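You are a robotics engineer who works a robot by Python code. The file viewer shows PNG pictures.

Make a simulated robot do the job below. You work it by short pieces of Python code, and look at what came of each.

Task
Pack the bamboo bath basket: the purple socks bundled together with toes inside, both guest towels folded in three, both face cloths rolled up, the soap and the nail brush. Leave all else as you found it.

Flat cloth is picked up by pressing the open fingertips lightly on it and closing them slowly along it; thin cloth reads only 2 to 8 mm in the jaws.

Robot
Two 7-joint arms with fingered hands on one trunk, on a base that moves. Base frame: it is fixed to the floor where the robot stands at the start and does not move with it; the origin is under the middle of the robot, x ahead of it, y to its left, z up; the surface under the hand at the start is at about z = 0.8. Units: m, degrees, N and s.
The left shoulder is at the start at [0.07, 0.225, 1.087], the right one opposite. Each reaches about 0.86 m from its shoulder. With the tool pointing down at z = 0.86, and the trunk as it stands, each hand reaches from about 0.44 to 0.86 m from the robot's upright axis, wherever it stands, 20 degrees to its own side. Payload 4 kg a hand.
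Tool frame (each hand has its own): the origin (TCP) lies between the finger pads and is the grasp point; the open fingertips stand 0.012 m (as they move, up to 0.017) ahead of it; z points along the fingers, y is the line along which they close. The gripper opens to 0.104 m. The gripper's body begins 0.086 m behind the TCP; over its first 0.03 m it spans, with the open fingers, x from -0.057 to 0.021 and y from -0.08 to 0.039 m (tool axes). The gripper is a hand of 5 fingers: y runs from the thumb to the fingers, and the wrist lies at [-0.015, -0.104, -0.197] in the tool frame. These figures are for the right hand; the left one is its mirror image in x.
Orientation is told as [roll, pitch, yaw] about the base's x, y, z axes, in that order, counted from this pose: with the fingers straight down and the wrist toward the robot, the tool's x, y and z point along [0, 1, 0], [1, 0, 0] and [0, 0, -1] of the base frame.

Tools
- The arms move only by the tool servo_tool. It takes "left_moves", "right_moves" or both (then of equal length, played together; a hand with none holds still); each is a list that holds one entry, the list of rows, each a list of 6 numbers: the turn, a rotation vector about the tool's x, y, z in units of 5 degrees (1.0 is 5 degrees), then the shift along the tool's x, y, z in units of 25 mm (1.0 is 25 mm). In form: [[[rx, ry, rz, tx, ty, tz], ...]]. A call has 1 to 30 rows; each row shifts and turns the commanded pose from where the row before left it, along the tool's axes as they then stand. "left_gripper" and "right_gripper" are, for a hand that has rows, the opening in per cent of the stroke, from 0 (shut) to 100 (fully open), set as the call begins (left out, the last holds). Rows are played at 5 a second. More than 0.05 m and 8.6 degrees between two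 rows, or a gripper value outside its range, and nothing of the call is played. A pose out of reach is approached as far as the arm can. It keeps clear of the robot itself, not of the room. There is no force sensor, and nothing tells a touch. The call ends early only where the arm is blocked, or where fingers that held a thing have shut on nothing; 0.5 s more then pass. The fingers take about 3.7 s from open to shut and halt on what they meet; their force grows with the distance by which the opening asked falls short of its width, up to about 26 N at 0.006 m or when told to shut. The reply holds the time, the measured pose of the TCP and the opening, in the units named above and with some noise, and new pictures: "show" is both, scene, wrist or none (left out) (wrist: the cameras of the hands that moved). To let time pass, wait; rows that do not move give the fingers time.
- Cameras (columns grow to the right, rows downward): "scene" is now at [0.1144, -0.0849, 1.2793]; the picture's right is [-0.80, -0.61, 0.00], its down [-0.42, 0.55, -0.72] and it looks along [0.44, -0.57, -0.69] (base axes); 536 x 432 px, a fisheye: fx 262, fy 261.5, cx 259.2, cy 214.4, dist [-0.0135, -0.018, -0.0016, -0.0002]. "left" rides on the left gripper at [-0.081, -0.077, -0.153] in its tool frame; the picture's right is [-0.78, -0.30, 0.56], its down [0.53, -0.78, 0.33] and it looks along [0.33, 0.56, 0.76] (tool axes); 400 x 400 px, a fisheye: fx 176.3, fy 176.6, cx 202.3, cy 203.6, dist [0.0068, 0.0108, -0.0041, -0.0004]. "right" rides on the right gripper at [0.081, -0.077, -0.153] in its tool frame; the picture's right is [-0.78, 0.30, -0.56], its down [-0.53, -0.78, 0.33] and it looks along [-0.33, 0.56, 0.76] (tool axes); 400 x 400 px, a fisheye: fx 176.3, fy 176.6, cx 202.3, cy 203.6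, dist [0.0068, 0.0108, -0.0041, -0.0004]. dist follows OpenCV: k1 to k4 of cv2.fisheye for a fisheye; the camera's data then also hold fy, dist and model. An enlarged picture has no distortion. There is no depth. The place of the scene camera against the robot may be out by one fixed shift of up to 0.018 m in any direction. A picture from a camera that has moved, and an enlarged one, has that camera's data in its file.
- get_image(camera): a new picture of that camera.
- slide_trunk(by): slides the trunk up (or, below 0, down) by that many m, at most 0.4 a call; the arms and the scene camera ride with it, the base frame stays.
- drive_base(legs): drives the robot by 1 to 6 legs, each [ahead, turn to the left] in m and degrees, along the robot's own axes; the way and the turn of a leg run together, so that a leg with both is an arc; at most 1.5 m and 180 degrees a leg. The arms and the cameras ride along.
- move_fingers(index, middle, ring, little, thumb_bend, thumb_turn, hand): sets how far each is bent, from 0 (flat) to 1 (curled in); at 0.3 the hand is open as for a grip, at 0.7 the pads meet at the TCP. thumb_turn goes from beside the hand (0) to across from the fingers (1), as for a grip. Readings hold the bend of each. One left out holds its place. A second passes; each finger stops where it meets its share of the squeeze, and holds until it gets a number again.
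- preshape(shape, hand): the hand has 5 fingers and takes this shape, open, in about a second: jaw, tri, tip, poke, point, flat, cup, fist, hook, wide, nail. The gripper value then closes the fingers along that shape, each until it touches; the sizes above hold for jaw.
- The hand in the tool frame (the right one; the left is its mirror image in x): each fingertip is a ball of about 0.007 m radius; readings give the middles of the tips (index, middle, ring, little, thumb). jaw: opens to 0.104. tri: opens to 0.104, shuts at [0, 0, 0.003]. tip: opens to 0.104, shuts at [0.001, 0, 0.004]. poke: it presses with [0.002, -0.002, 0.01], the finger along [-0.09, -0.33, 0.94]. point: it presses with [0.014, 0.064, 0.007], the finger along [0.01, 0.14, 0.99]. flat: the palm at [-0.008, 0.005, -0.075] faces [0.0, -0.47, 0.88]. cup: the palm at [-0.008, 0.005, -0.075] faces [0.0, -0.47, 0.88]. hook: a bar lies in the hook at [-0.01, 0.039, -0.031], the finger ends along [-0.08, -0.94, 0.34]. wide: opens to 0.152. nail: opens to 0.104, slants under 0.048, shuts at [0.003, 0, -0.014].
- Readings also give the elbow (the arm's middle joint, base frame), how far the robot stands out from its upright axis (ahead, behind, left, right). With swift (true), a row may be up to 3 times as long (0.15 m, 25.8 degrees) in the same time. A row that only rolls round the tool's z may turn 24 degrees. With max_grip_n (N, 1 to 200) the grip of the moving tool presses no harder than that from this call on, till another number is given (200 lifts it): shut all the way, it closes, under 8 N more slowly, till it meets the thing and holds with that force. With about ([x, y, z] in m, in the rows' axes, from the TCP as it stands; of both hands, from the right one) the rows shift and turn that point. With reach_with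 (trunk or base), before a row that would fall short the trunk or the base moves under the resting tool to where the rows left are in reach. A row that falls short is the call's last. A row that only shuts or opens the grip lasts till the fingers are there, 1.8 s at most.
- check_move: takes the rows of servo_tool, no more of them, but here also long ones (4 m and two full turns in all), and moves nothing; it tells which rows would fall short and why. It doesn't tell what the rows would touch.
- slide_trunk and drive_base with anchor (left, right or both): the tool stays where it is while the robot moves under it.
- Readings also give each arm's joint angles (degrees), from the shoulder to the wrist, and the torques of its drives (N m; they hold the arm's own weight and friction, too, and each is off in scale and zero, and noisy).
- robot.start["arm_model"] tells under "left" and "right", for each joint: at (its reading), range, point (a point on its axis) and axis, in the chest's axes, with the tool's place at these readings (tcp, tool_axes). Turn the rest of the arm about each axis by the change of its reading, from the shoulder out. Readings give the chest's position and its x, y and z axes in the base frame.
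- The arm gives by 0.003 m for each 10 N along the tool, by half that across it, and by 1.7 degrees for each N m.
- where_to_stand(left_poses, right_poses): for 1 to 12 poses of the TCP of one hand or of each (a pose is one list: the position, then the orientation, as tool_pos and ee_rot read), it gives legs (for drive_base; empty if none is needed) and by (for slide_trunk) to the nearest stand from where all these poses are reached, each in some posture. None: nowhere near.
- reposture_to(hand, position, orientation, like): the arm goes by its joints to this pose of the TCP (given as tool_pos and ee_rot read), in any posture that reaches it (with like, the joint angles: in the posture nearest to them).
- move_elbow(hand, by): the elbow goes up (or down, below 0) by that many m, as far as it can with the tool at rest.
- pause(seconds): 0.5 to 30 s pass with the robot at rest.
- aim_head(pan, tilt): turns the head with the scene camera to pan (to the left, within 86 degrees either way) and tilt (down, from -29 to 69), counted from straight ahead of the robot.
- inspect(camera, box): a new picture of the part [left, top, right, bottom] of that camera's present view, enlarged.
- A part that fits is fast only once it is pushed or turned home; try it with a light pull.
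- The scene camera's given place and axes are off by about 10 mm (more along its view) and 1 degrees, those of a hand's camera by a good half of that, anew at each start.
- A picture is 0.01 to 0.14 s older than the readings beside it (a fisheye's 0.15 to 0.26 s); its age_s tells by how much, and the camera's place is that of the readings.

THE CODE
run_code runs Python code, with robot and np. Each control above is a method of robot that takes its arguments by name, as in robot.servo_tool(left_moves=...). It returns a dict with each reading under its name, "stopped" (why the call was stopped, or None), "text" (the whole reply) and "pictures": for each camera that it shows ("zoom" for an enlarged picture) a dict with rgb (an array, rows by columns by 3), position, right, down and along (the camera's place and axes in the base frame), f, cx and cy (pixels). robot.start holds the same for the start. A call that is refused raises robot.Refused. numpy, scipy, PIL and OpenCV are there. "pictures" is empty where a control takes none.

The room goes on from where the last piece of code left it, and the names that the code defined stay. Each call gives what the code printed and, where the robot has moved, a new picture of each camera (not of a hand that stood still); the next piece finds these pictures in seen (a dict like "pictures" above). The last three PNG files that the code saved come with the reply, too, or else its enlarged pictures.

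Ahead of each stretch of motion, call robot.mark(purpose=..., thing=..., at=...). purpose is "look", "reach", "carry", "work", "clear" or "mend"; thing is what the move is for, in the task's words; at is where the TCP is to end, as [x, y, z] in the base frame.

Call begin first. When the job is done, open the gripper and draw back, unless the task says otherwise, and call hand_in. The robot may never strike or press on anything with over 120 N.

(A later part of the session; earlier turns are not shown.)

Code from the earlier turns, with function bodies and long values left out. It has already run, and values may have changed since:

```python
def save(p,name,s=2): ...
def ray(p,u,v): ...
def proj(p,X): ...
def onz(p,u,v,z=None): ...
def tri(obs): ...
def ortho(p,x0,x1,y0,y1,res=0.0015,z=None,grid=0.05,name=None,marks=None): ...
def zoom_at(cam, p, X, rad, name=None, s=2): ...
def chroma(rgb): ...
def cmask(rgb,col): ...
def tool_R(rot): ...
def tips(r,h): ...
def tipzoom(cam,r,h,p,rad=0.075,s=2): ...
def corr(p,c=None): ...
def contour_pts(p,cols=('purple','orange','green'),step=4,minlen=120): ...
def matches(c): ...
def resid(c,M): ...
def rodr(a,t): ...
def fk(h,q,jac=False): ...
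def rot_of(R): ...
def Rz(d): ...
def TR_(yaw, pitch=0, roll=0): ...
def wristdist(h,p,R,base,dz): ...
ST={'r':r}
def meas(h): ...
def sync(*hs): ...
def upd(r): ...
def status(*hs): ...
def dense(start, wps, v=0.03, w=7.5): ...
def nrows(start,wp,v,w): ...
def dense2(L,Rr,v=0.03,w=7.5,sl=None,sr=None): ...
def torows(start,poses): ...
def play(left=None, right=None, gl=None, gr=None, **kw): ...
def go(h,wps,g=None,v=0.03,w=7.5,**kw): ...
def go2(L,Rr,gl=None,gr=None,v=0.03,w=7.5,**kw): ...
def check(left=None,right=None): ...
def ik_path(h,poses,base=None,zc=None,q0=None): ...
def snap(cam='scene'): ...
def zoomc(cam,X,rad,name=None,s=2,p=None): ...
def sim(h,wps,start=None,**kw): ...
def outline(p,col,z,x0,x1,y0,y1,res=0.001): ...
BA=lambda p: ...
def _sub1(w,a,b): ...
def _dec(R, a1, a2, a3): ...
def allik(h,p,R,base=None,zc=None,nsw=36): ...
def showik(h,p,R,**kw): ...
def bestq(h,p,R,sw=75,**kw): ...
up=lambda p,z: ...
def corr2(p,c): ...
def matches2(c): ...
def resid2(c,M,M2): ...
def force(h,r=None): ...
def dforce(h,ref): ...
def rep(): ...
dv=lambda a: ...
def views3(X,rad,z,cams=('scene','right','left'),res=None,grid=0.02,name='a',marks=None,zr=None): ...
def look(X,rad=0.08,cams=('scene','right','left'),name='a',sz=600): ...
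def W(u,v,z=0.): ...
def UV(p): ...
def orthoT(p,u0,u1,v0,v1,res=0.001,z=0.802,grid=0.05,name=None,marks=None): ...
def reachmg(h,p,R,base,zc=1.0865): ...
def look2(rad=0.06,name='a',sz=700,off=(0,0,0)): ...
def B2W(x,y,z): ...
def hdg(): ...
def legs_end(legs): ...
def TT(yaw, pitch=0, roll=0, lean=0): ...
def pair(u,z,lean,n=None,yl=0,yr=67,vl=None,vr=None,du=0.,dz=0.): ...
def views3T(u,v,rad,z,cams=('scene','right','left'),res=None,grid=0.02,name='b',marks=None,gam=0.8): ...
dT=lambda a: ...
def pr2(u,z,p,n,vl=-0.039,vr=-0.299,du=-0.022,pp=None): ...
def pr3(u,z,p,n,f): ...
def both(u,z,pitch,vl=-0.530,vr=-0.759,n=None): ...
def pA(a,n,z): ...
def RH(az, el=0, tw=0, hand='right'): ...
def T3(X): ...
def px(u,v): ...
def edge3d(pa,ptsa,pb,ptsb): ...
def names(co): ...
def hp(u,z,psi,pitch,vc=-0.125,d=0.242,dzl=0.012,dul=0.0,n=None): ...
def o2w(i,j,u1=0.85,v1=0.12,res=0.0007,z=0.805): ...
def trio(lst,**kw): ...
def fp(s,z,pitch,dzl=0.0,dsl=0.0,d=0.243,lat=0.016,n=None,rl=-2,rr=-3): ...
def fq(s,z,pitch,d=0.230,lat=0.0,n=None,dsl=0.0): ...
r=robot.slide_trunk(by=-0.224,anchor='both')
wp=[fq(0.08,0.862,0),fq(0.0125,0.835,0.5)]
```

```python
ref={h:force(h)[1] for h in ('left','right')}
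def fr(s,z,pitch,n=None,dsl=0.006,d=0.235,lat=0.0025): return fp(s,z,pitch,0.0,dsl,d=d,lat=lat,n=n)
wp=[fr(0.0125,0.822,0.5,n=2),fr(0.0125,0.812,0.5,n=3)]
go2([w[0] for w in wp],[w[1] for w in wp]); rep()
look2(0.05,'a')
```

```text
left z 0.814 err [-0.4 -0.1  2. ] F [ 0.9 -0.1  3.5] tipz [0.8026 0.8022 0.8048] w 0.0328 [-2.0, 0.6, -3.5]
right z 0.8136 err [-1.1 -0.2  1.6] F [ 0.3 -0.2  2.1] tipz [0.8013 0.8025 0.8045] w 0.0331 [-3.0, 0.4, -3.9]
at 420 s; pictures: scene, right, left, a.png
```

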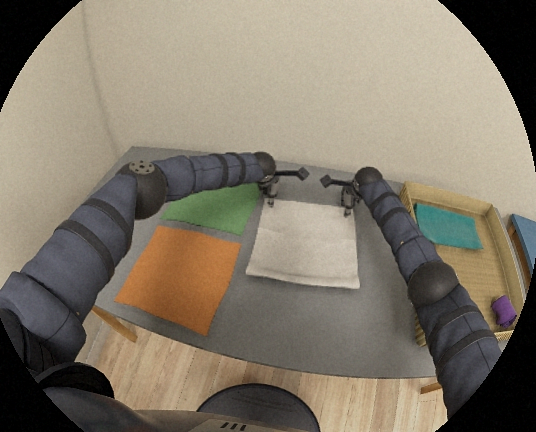

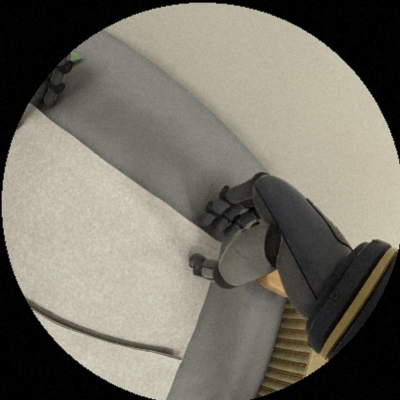

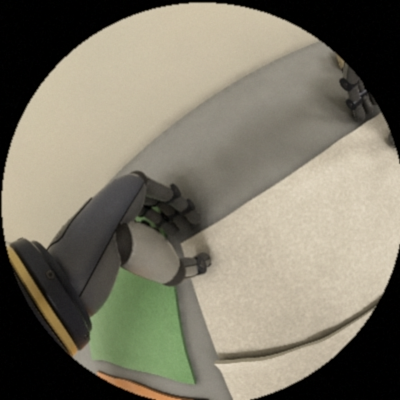

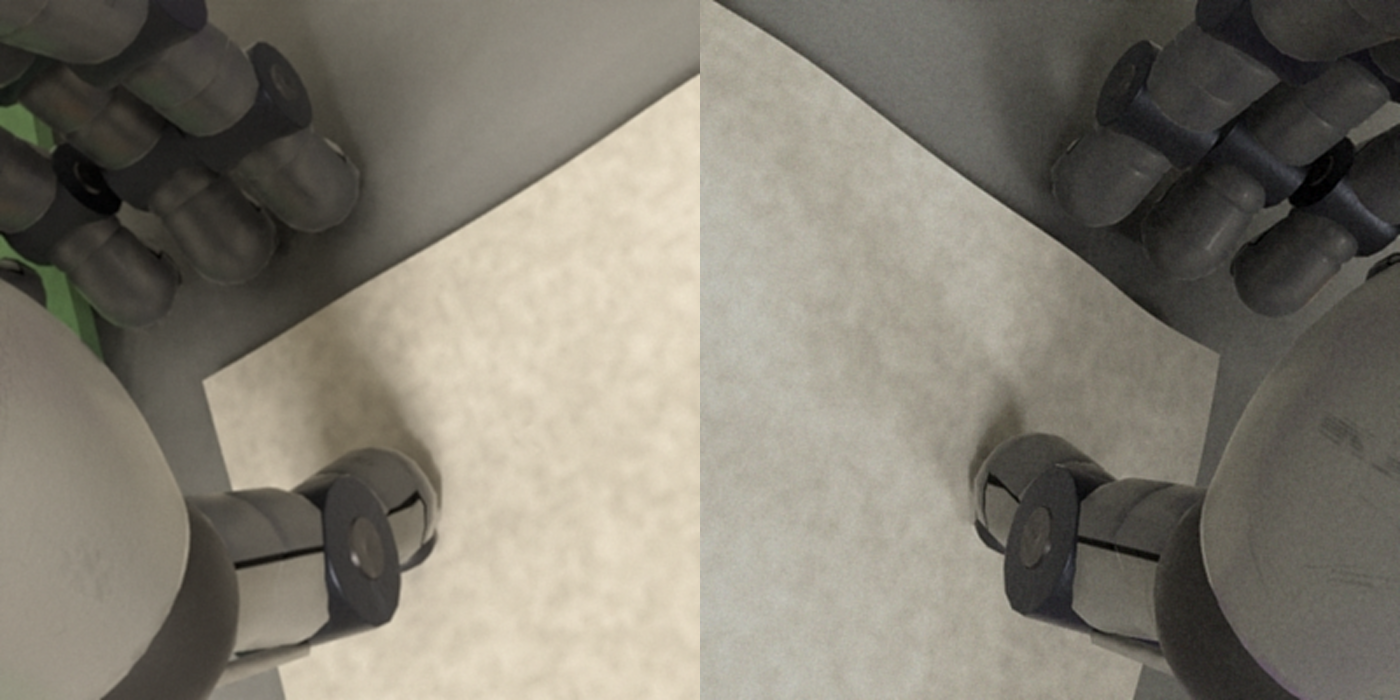

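```python
robot.mark(purpose='work',thing='white guest towel',at=[float(x) for x in fr(0.275,0.838,-30)[1][0]])
wp=[fr(0.0245,0.8115,0.5,n=8)]
go2([w[0] for w in wp],[w[1] for w in wp],gl=0.0,gr=0.0)
wp=[fr(0.034,0.832,-2,n=2),fr(0.055,0.86,-5,n=2)]
go2([w[0] for w in wp],[w[1] for w in wp]); status()
look2(0.06,'a')
orthoT(snap('scene'),0.36,0.78,-0.34,0.08,res=0.0005,z=0.808,grid=0.02,name='o1')
```

```text
left [ 0.6601 -0.1004  0.8596] rot [-2.3, -5.0, -3.4] err mm [-1.2 -0.6 -0.4] deg 0.5 w 0.0 q [85.5, 23.0, -111.4, 72.6, 47.6, -47.9, 81.4] elb [0.374, 0.161, 1.168]
right [ 0.6384 -0.3344  0.8588] rot [-3.2, -4.7, -3.9] err mm [-1.3 -0.5 -1.2] deg 0.4 w 0.0 q [50.4, 12.7, -43.2, 67.3, 17.0, -65.5, 30.1] elb [0.233, -0.445, 1.003]
t 423.1 base [-0.0524, -0.1158, -8.7] chest z 1.1994
at 424 s; pictures: scene, right, left, a.png, o1.png
```

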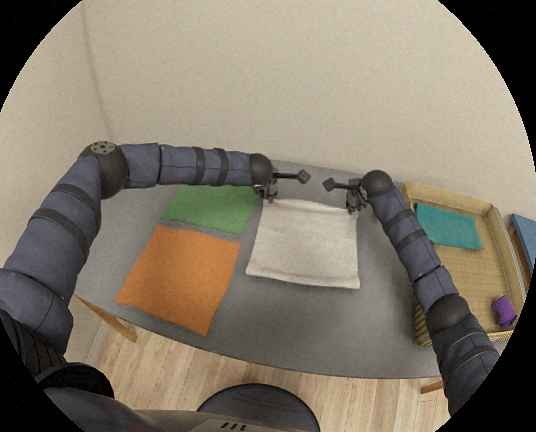

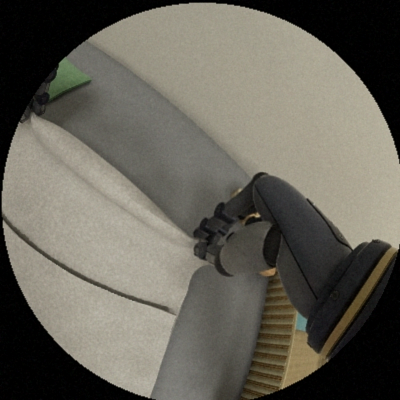

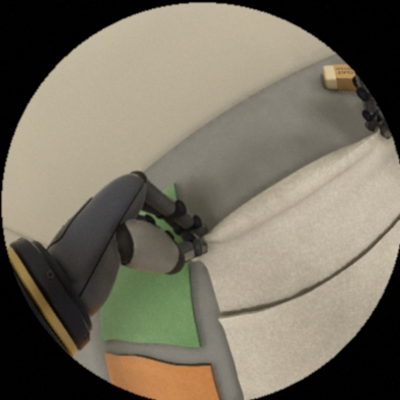

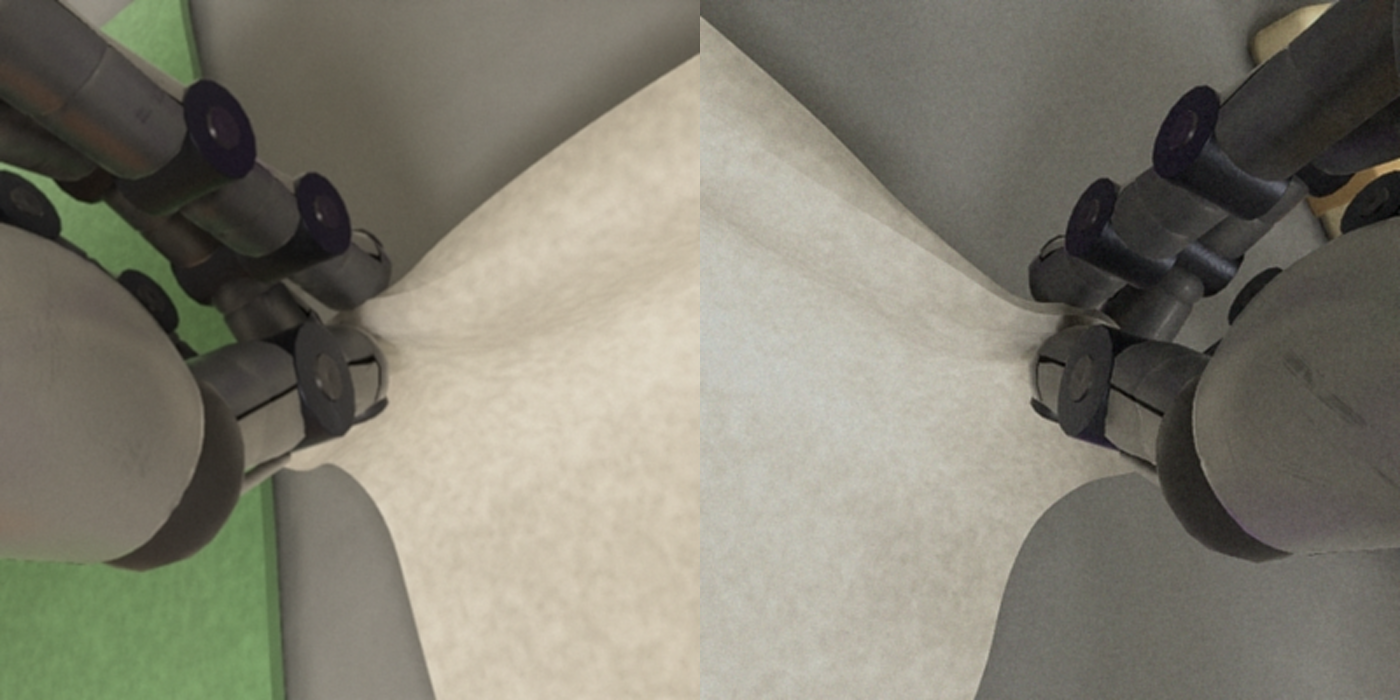

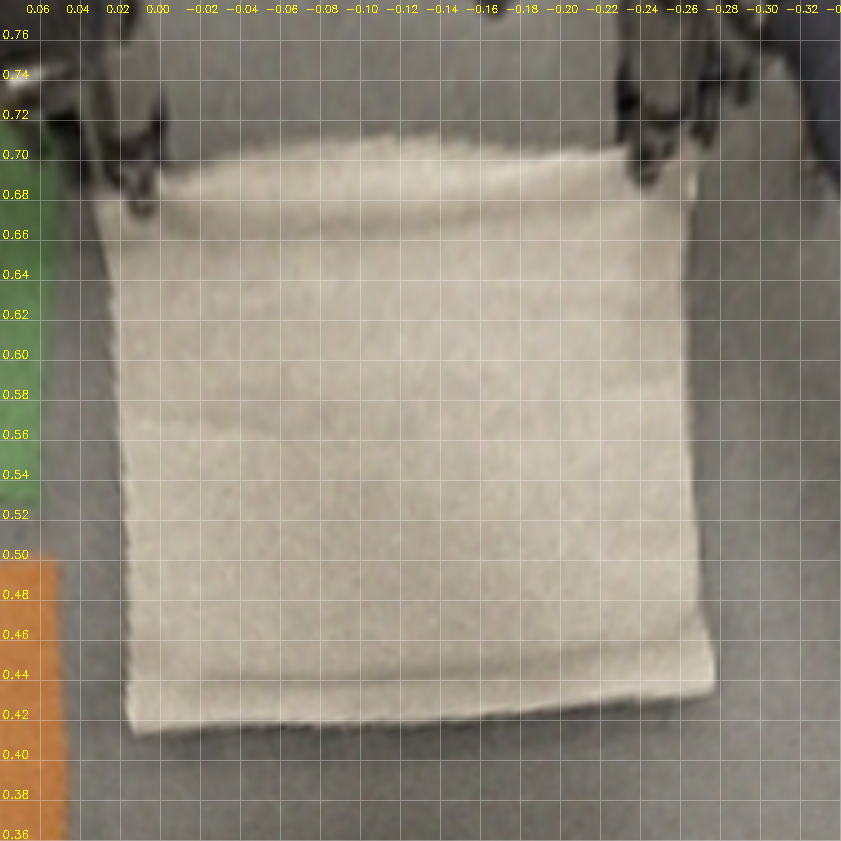

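```python
for c,n in (('right','o2'),('left','o3')):
    orthoT(snap(c),0.40,0.72,-0.34,0.08,res=0.0005,z=0.811,grid=0.02,name=n)
```

```text
at 424 s; pictures: o2.png, o3.png
```

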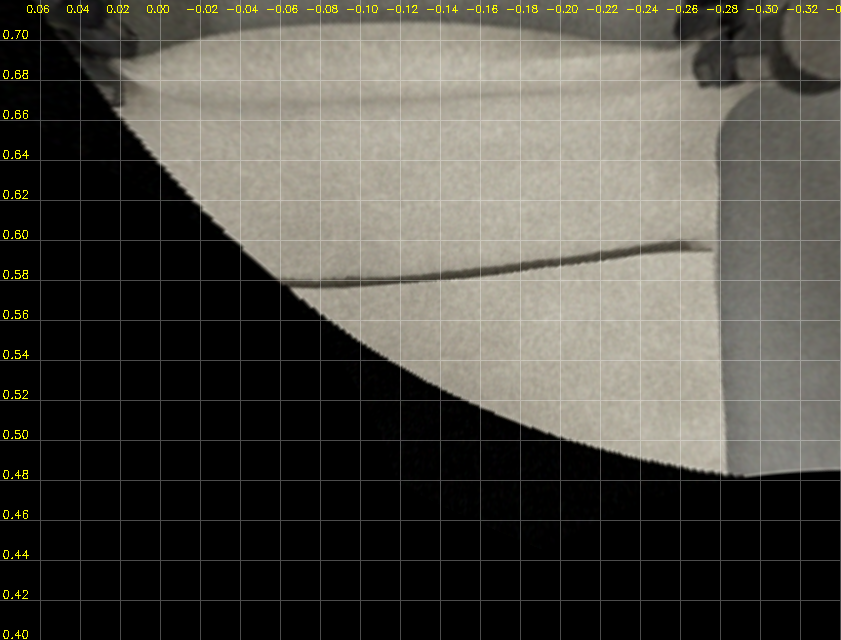

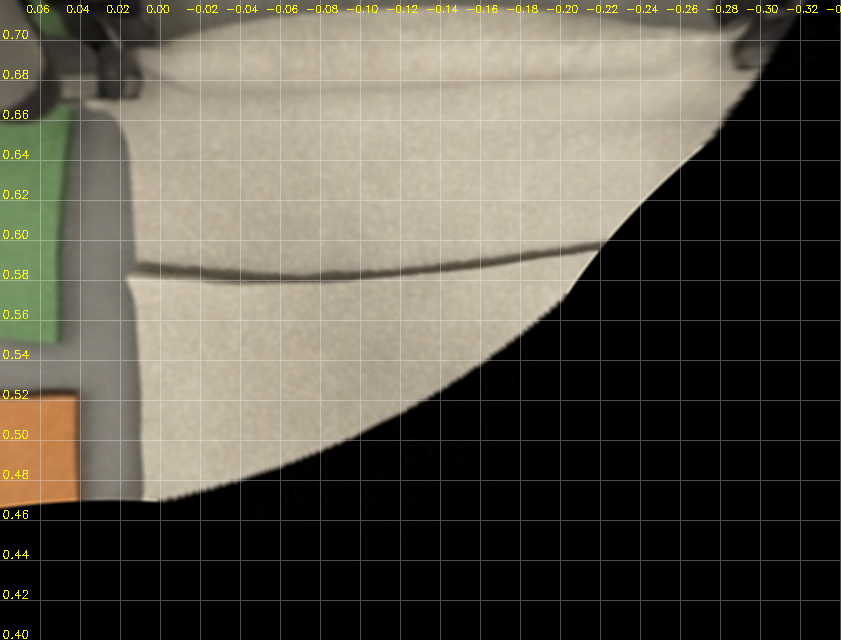

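```python
def fs(s,z,pitch,n=None): return fp(s,z,pitch,0.0,0.004,d=0.238,lat=0.001,n=n)
wp=[fs(0.080,0.888,-8),fs(0.122,0.930,-14),fs(0.143,0.933,-18),fs(0.195,0.899,-24),fs(0.238,0.861,-28),fs(0.261,0.838,-30)]
L=[w[0] for w in wp]; Rr=[w[1] for w in wp]
check(L,Rr)
go2(L,Rr,v=0.014,w=3); status()
zoomc('scene',W(0.52,-0.13,0.81),0.22,'z1')
look2(0.12,'a',off=(0,0,0))
```

```text
every row is in reach
left fingertips at the last pose, as now bent (base frame): [[0.459, -0.095, 0.836], [0.457, -0.08, 0.835], [0.455, -0.06, 0.836], [0.452, -0.043, 0.847], [0.446, -0.087, 0.83]]
right fingertips at the last pose, as now bent (base frame): [[0.441, -0.318, 0.835], [0.438, -0.334, 0.836], [0.431, -0.35, 0.838], [0.425, -0.365, 0.852], [0.426, -0.324, 0.83]]
left [ 0.4529 -0.0869  0.8373] rot [-1.9, -29.8, -3.6] err mm [-0.8 -0.8 -0.7] deg 0.3 w 0.0 q [72.7, 30.6, -123.1, 119.3, -9.6, -92.6, 121.7] elb [0.347, 0.208, 1.103]
right [ 0.4339 -0.3227  0.8369] rot [-3.1, -29.8, -4.0] err mm [-0.1  0.6 -1.1] deg 0.3 w 0.0 q [10.3, 34.1, -47.1, 119.3, -26.2, -60.5, 61.4] elb [0.022, -0.529, 0.926]
t 428.8 base [-0.0524, -0.1158, -8.7] chest z 1.2005
at 429 s; pictures: scene, right, left, z1.png, a.png
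```

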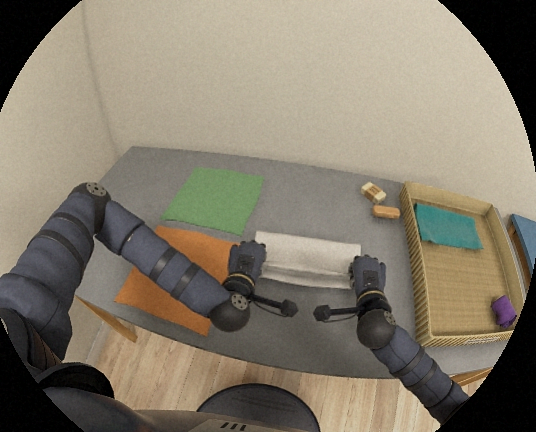

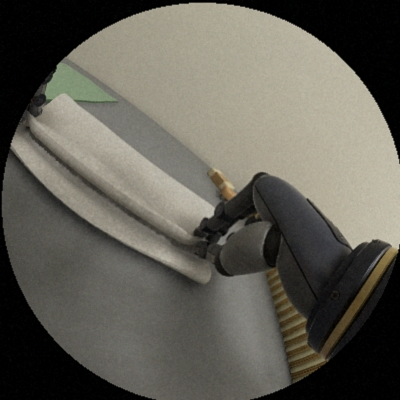

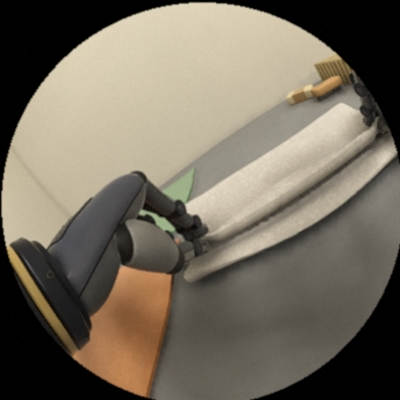

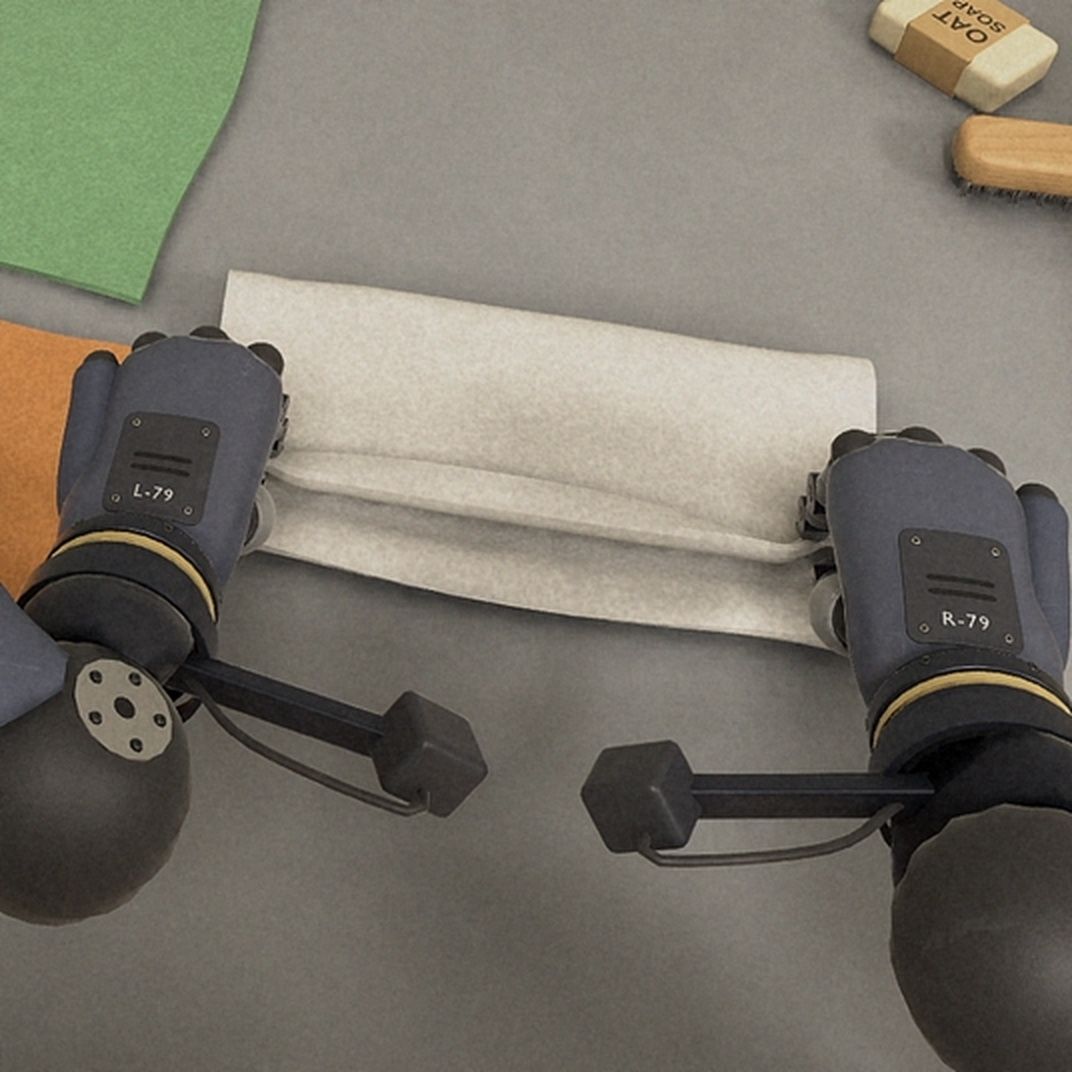

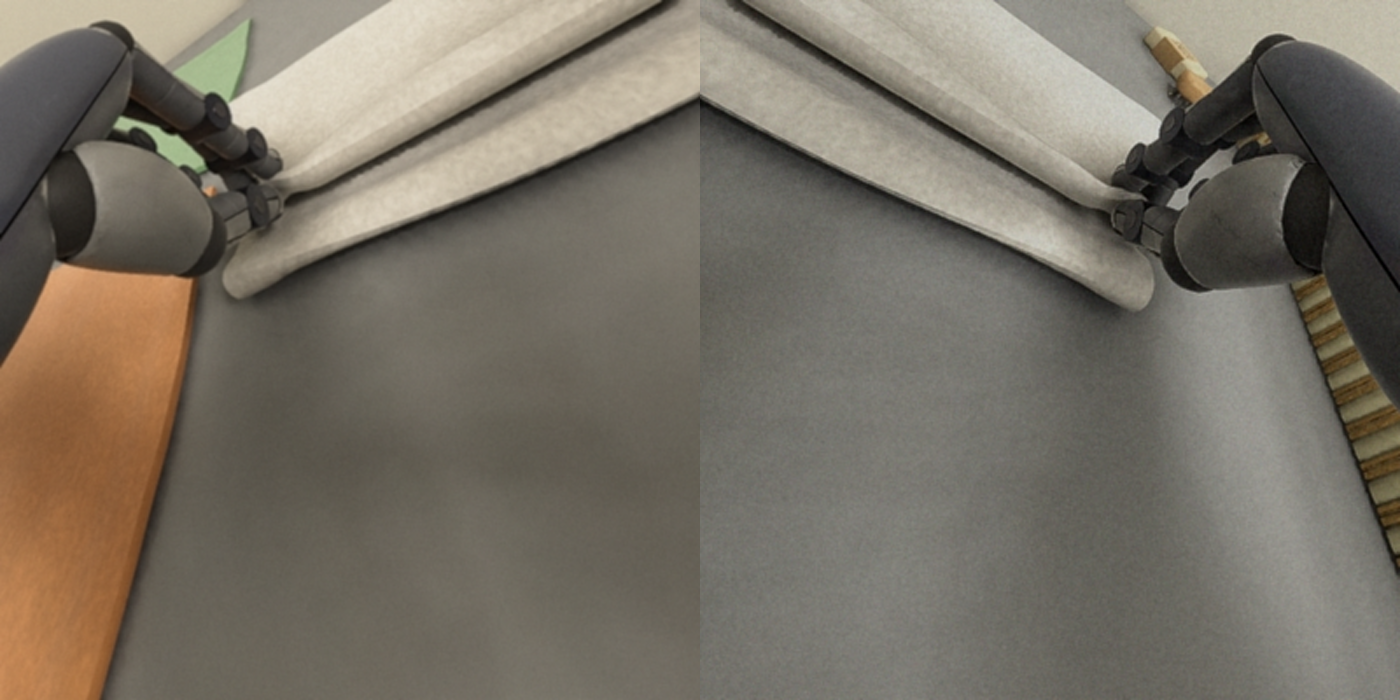

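```python
robot.mark(purpose='clear',thing='white guest towel',at=[float(x) for x in fs(0.282,0.858,-12)[1][0]])
wp=[fs(0.268,0.840,-25,n=3),fs(0.279,0.845,-17,n=5),fs(0.282,0.858,-12,n=2)]
go2([w[0] for w in wp],[w[1] for w in wp],gl=0.048,gr=0.048); status()
zoomc('scene',W(0.52,-0.13,0.81),0.22,'z1')
look2(0.10,'a',off=(0,0,-0.02))
```

```text
left [ 0.4326 -0.0859  0.8577] rot [-2.0, -11.7, -3.5] err mm [-0.2 -1.2 -0.3] deg 0.4 w 0.0488 q [79.7, 35.0, -115.2, 124.9, 15.7, -83.8, 113.3] elb [0.349, 0.229, 1.141]
right [ 0.4129 -0.3215  0.8575] rot [-3.2, -11.8, -3.9] err mm [-0.1  0.4 -0.5] deg 0.3 w 0.048 q [19.5, 33.2, -44.5, 124.5, 0.3, -80.5, 48.3] elb [0.067, -0.532, 0.937]
t 431.3 base [-0.0524, -0.1158, -8.7] chest z 1.2001
at 431 s; pictures: scene, right, left, z1.png, a.png
```

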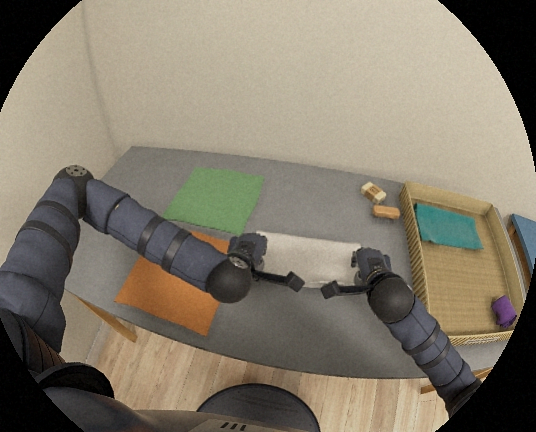

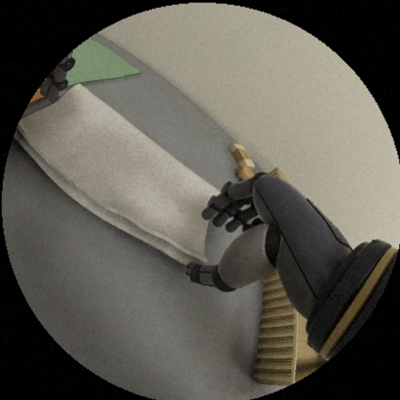

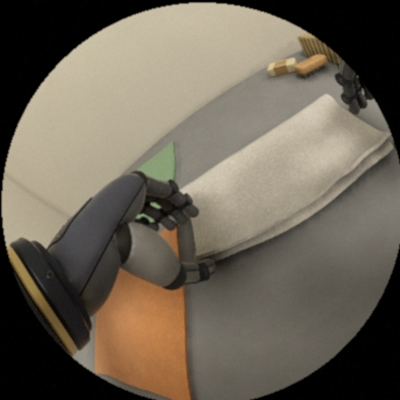

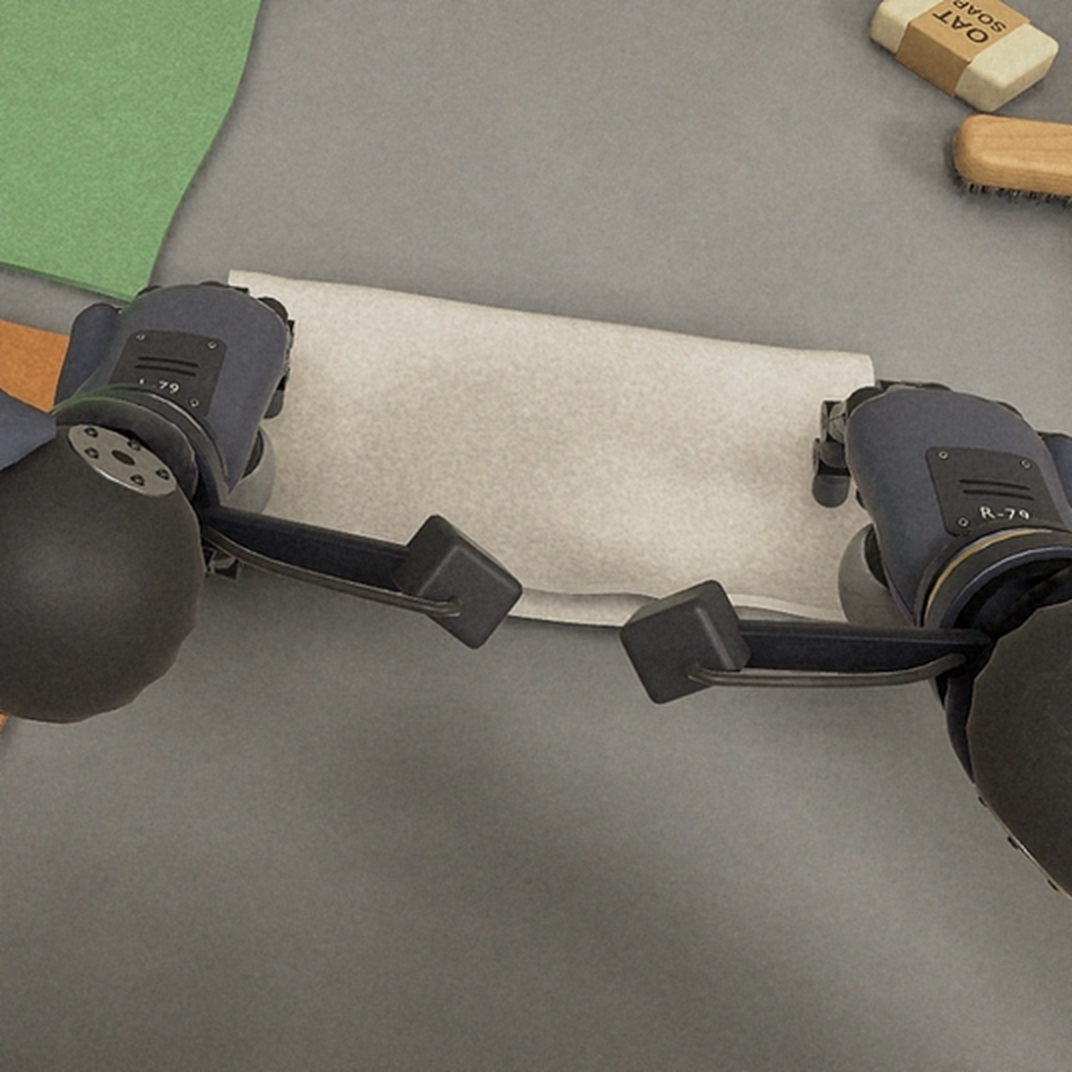

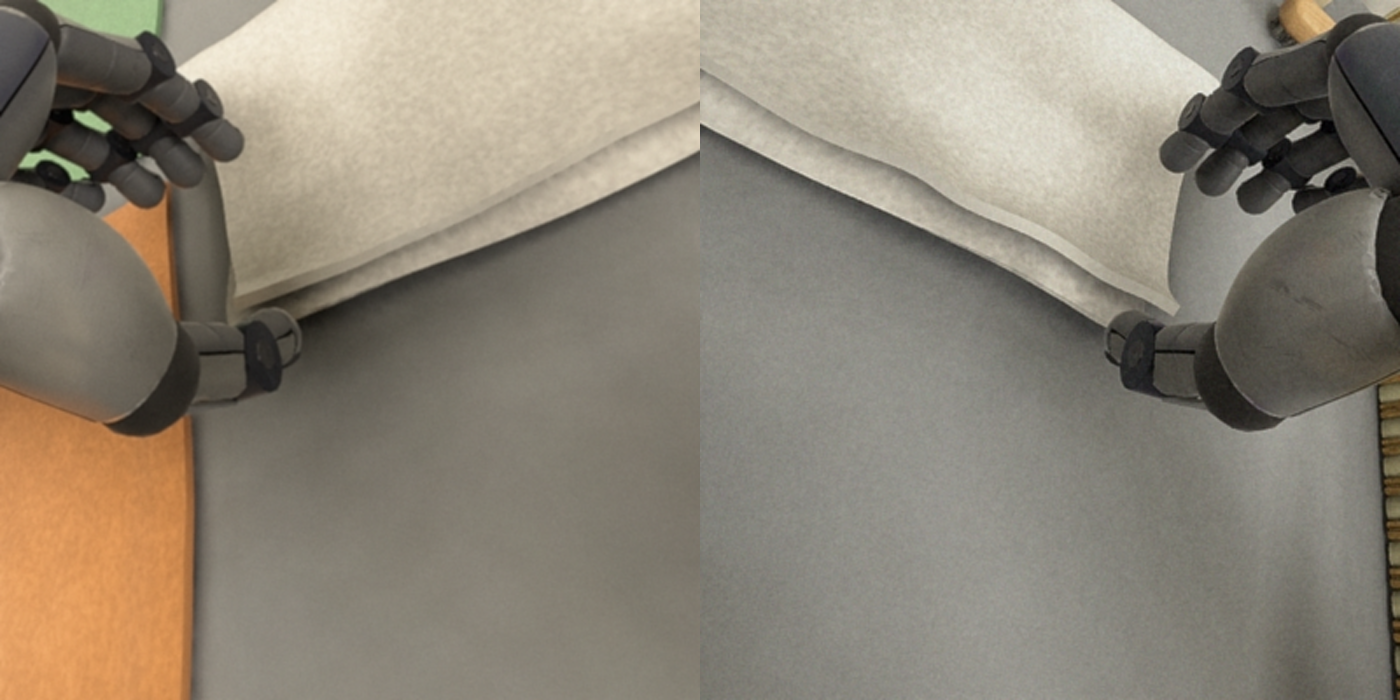

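```python
for c,n,(v0,v1) in (('right','o2',(-0.32,-0.12)),('left','o3',(-0.14,0.06))):
    orthoT(snap(c),0.39,0.61,v0,v1,res=0.00028,z=0.812,grid=0.01,name=n)
print(T3(fp(0.284,0.8137,-9,d=0.23,lat=0)[0][0]),T3(fp(0.284,0.8137,-9,d=0.23,lat=0)[1][0]))
```

```text
[ 0.4345 -0.0321  0.8137] [ 0.4497 -0.2616  0.8137]
at 431 s; pictures: o2.png, o3.png
```

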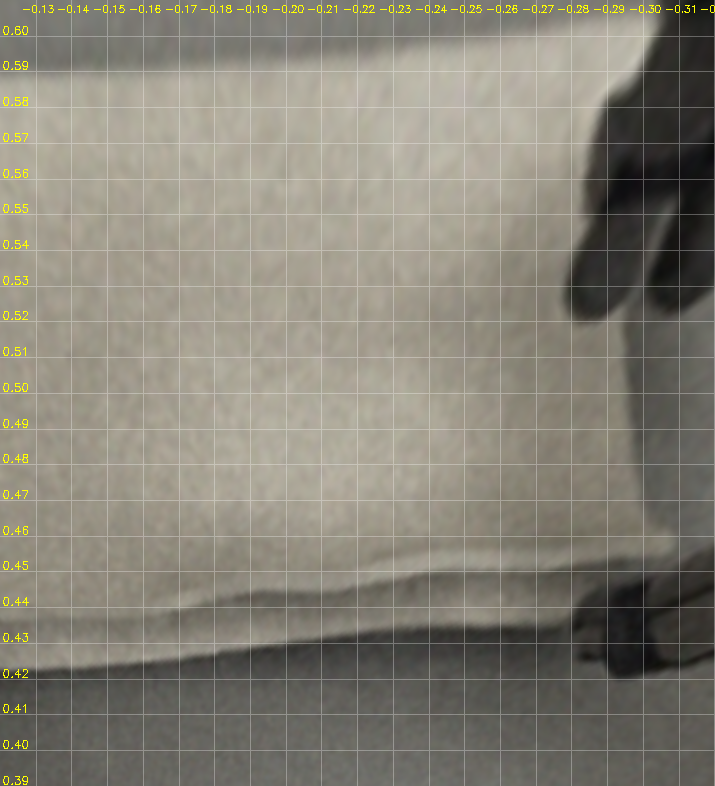

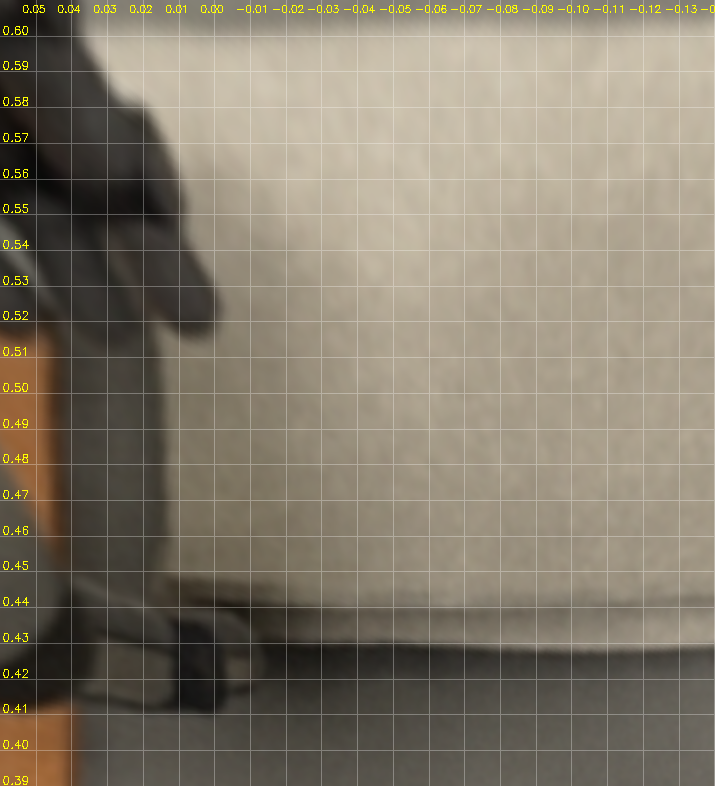

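```python
def nb(du,z,pitch,n=None,yaw=2):
    l=(W(0.446+du,-0.023,z),TT(yaw,pitch,-2)); r=(W(0.453+du,-0.261,z),TT(yaw,pitch,-3))
    if n: l=l+(n,); r=r+(n,)
    return l,r
robot.mark(purpose='reach',thing='folded white guest towel',at=[float(x) for x in nb(0,0.8137,-9)[1][0]])
wp=[nb(0,0.828,-9,2)]
go2([w[0] for w in wp],[w[1] for w in wp])
ref={h:force(h)[1] for h in ('left','right')}
wp=[nb(0,0.8137,-9,3)]
go2([w[0] for w in wp],[w[1] for w in wp]); rep()
look2(0.06,'a')
```

```text
left z 0.8173 err [-0.8 -1.3  3.6] F [-0.5  1.5  7.5] tipz [0.8117 0.8111 0.8018] w 0.0484 [-2.2, -9.0, -5.3]
right z 0.8175 err [-0.6  0.3  3.8] F [-3.  -0.8  6.8] tipz [0.8108 0.8123 0.8024] w 0.0484 [-2.9, -9.2, -5.8]
at 433 s; pictures: scene, right, left, a.png
```

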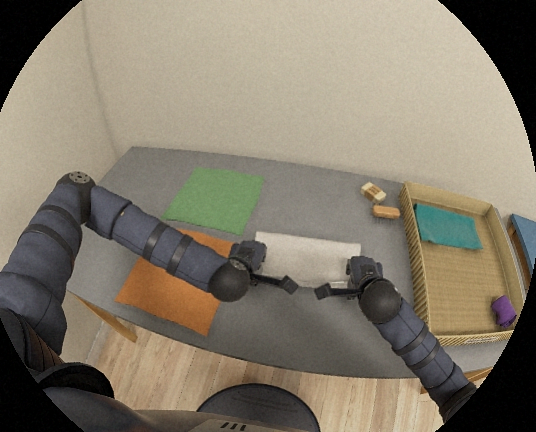

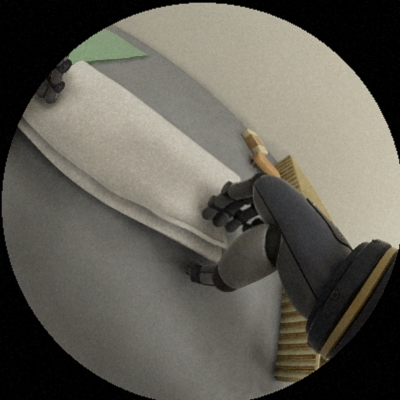

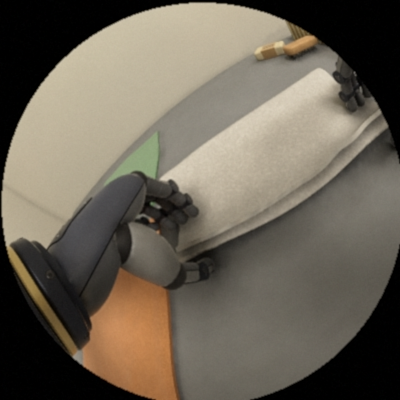

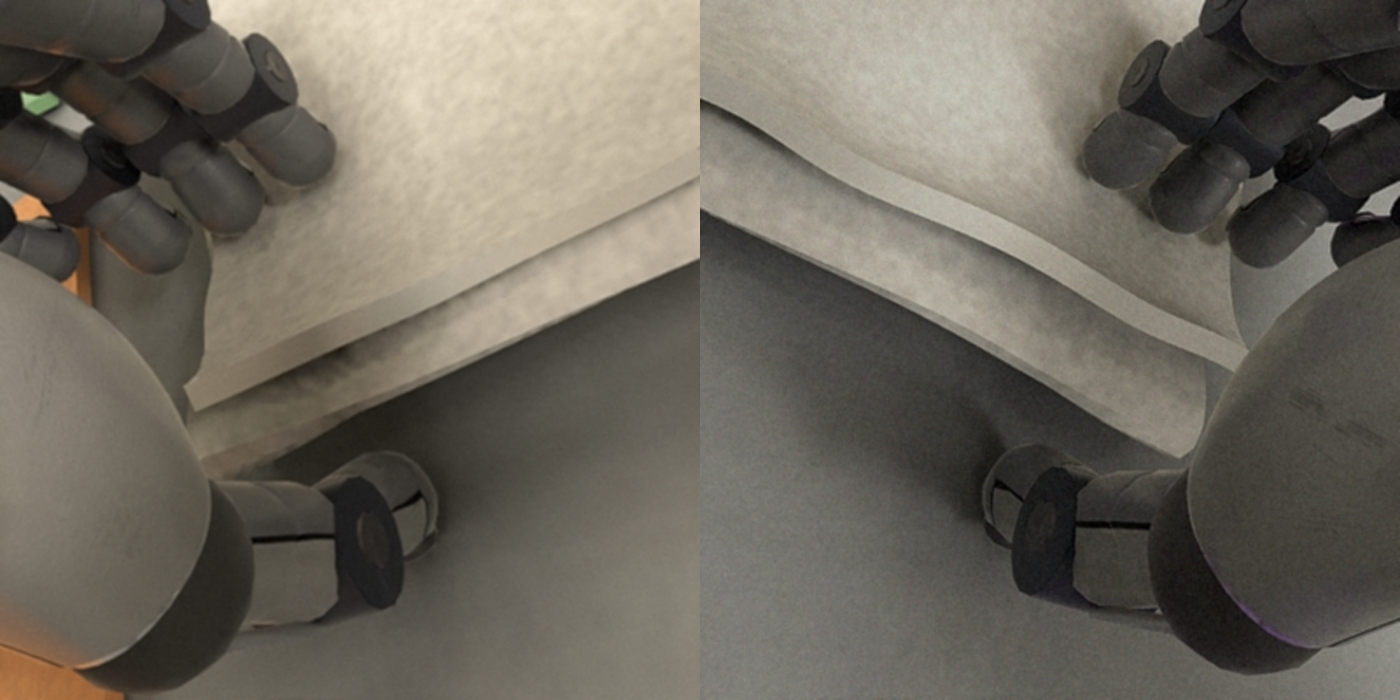

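```python
robot.mark(purpose='carry',thing='folded white guest towel',at=[float(x) for x in W(0.52,-0.76,0.83)])
wp=[nb(0.018,0.8148,-9,10)]
go2([w[0] for w in wp],[w[1] for w in wp],gl=0.0,gr=0.0); rep()
wp=[nb(0.028,0.84,-10,2),nb(0.05,0.885,-12,3)]
go2([w[0] for w in wp],[w[1] for w in wp]); status()
look2(0.07,'a')
zoomc('scene',W(0.52,-0.13,0.84),0.22,'z1')
```

```text
left z 0.8184 err [ 0.1 -1.9  3.6] F [-0.9  1.9  8.5] tipz [0.8082 0.8087 0.8066] w 0.0023 [-2.1, -9.3, -5.3]
right z 0.819 err [-0.6 -0.6  4.2] F [-3.4 -0.4  7.2] tipz [0.808  0.8098 0.807 ] w 0.0012 [-2.9, -9.6, -5.8]
left [ 0.4885 -0.0899  0.8846] rot [-2.3, -11.7, -5.6] err mm [-0.1 -1.5 -0.4] deg 0.4 w 0.0 q [86.2, 36.3, -113.8, 118.3, 22.6, -73.5, 106.9] elb [0.351, 0.234, 1.173]
right [ 0.4639 -0.3257  0.8844] rot [-3.1, -11.7, -5.8] err mm [-0.2 -0.5 -0.6] deg 0.4 w 0.0 q [27.9, 28.9, -42.8, 117.4, 4.8, -83.0, 45.5] elb [0.113, -0.517, 0.945]
t 437.5 base [-0.0524, -0.1158, -8.7] chest z 1.1991
at 438 s; pictures: scene, right, left, a.png, z1.png
```

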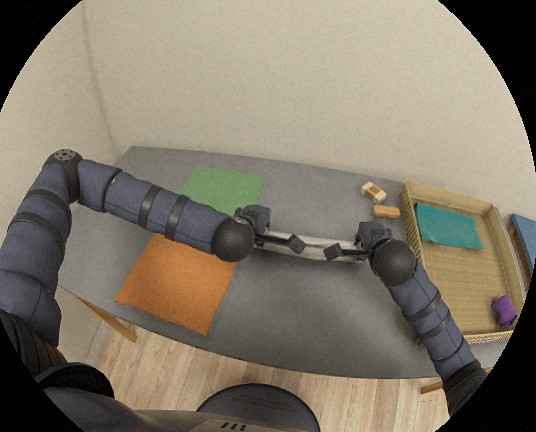

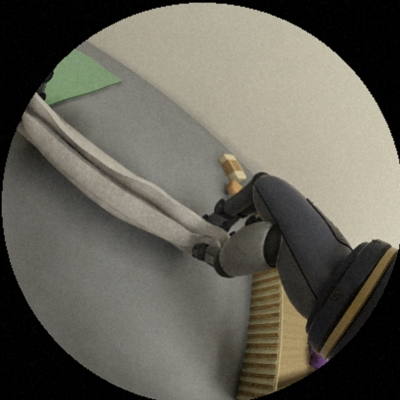

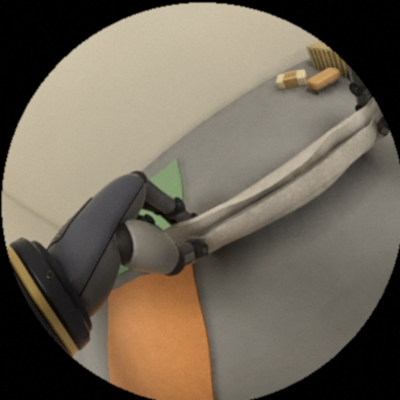

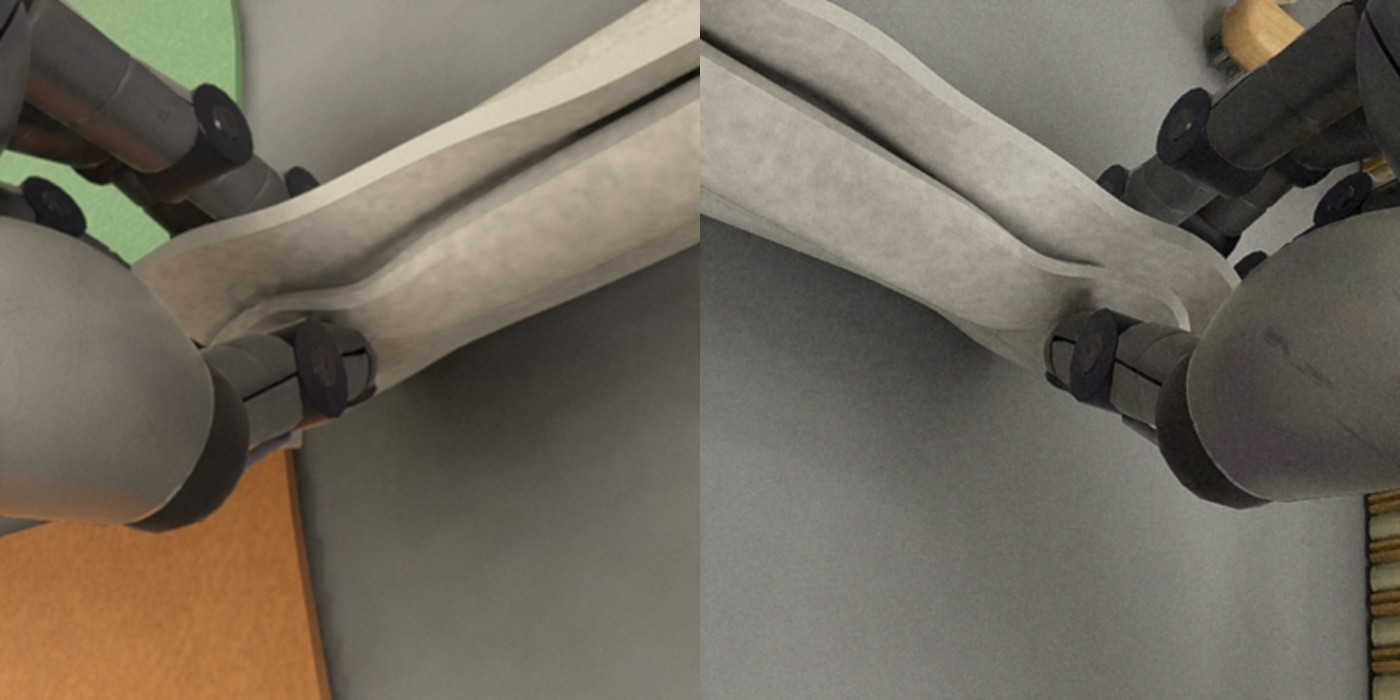

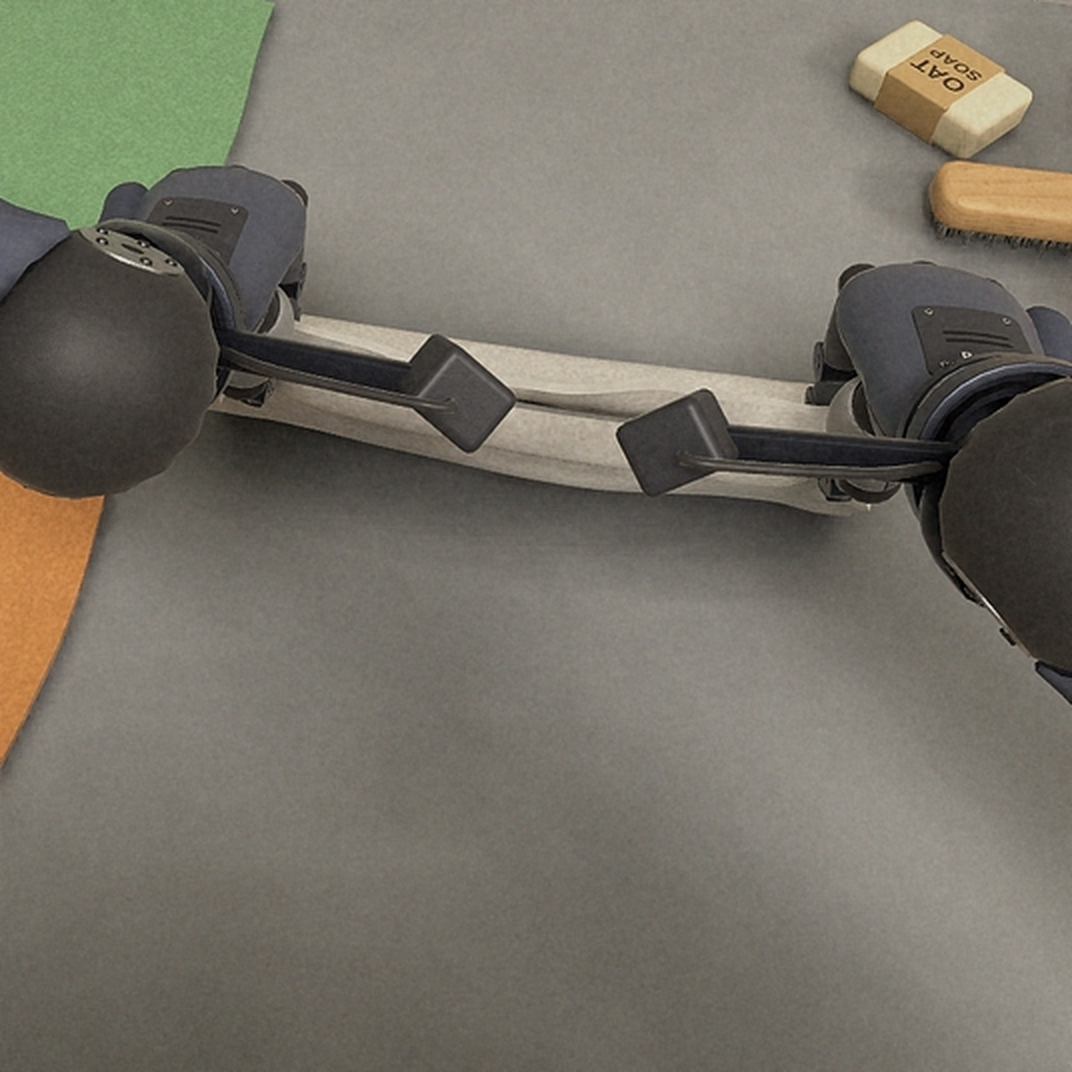

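```python
wp=[nb(0.075,0.95,-13),nb(0.075,1.06,-16)]
go2([w[0] for w in wp],[w[1] for w in wp],v=0.025); status()
legs=[[0,-86.0],[0.44,0],[0,86.0]]
legs_end(legs)
zoomc('scene',W(0.52,-0.14,0.98),0.22,'z1')
```

```text
left [ 0.5137 -0.0927  1.0595] rot [-1.9, -15.6, -5.4] err mm [ 0.3 -1.  -0.5] deg 0.5 w 0.0 q [104.7, 39.3, -102.3, 121.5, 44.8, -78.2, 93.8] elb [0.337, 0.2499, 1.263]
right [ 0.4892 -0.3286  1.0594] rot [-3.3, -16.0, -5.7] err mm [ 0.4 -0.1 -0.6] deg 0.3 w 0.0 q [48.9, 23.7, -35.8, 120.7, 16.5, -102.5, 39.2] elb [0.206, -0.505, 1.01]
t 439.8 base [-0.0524, -0.1158, -8.7] chest z 1.1993
   uv [-0.0366 -0.1217] rel -87.1
   uv [-0.0144 -0.5611] rel -87.1
   uv [-0.0144 -0.5611] rel -1.1
at 441 s; pictures: scene, right, left, z1.png
```

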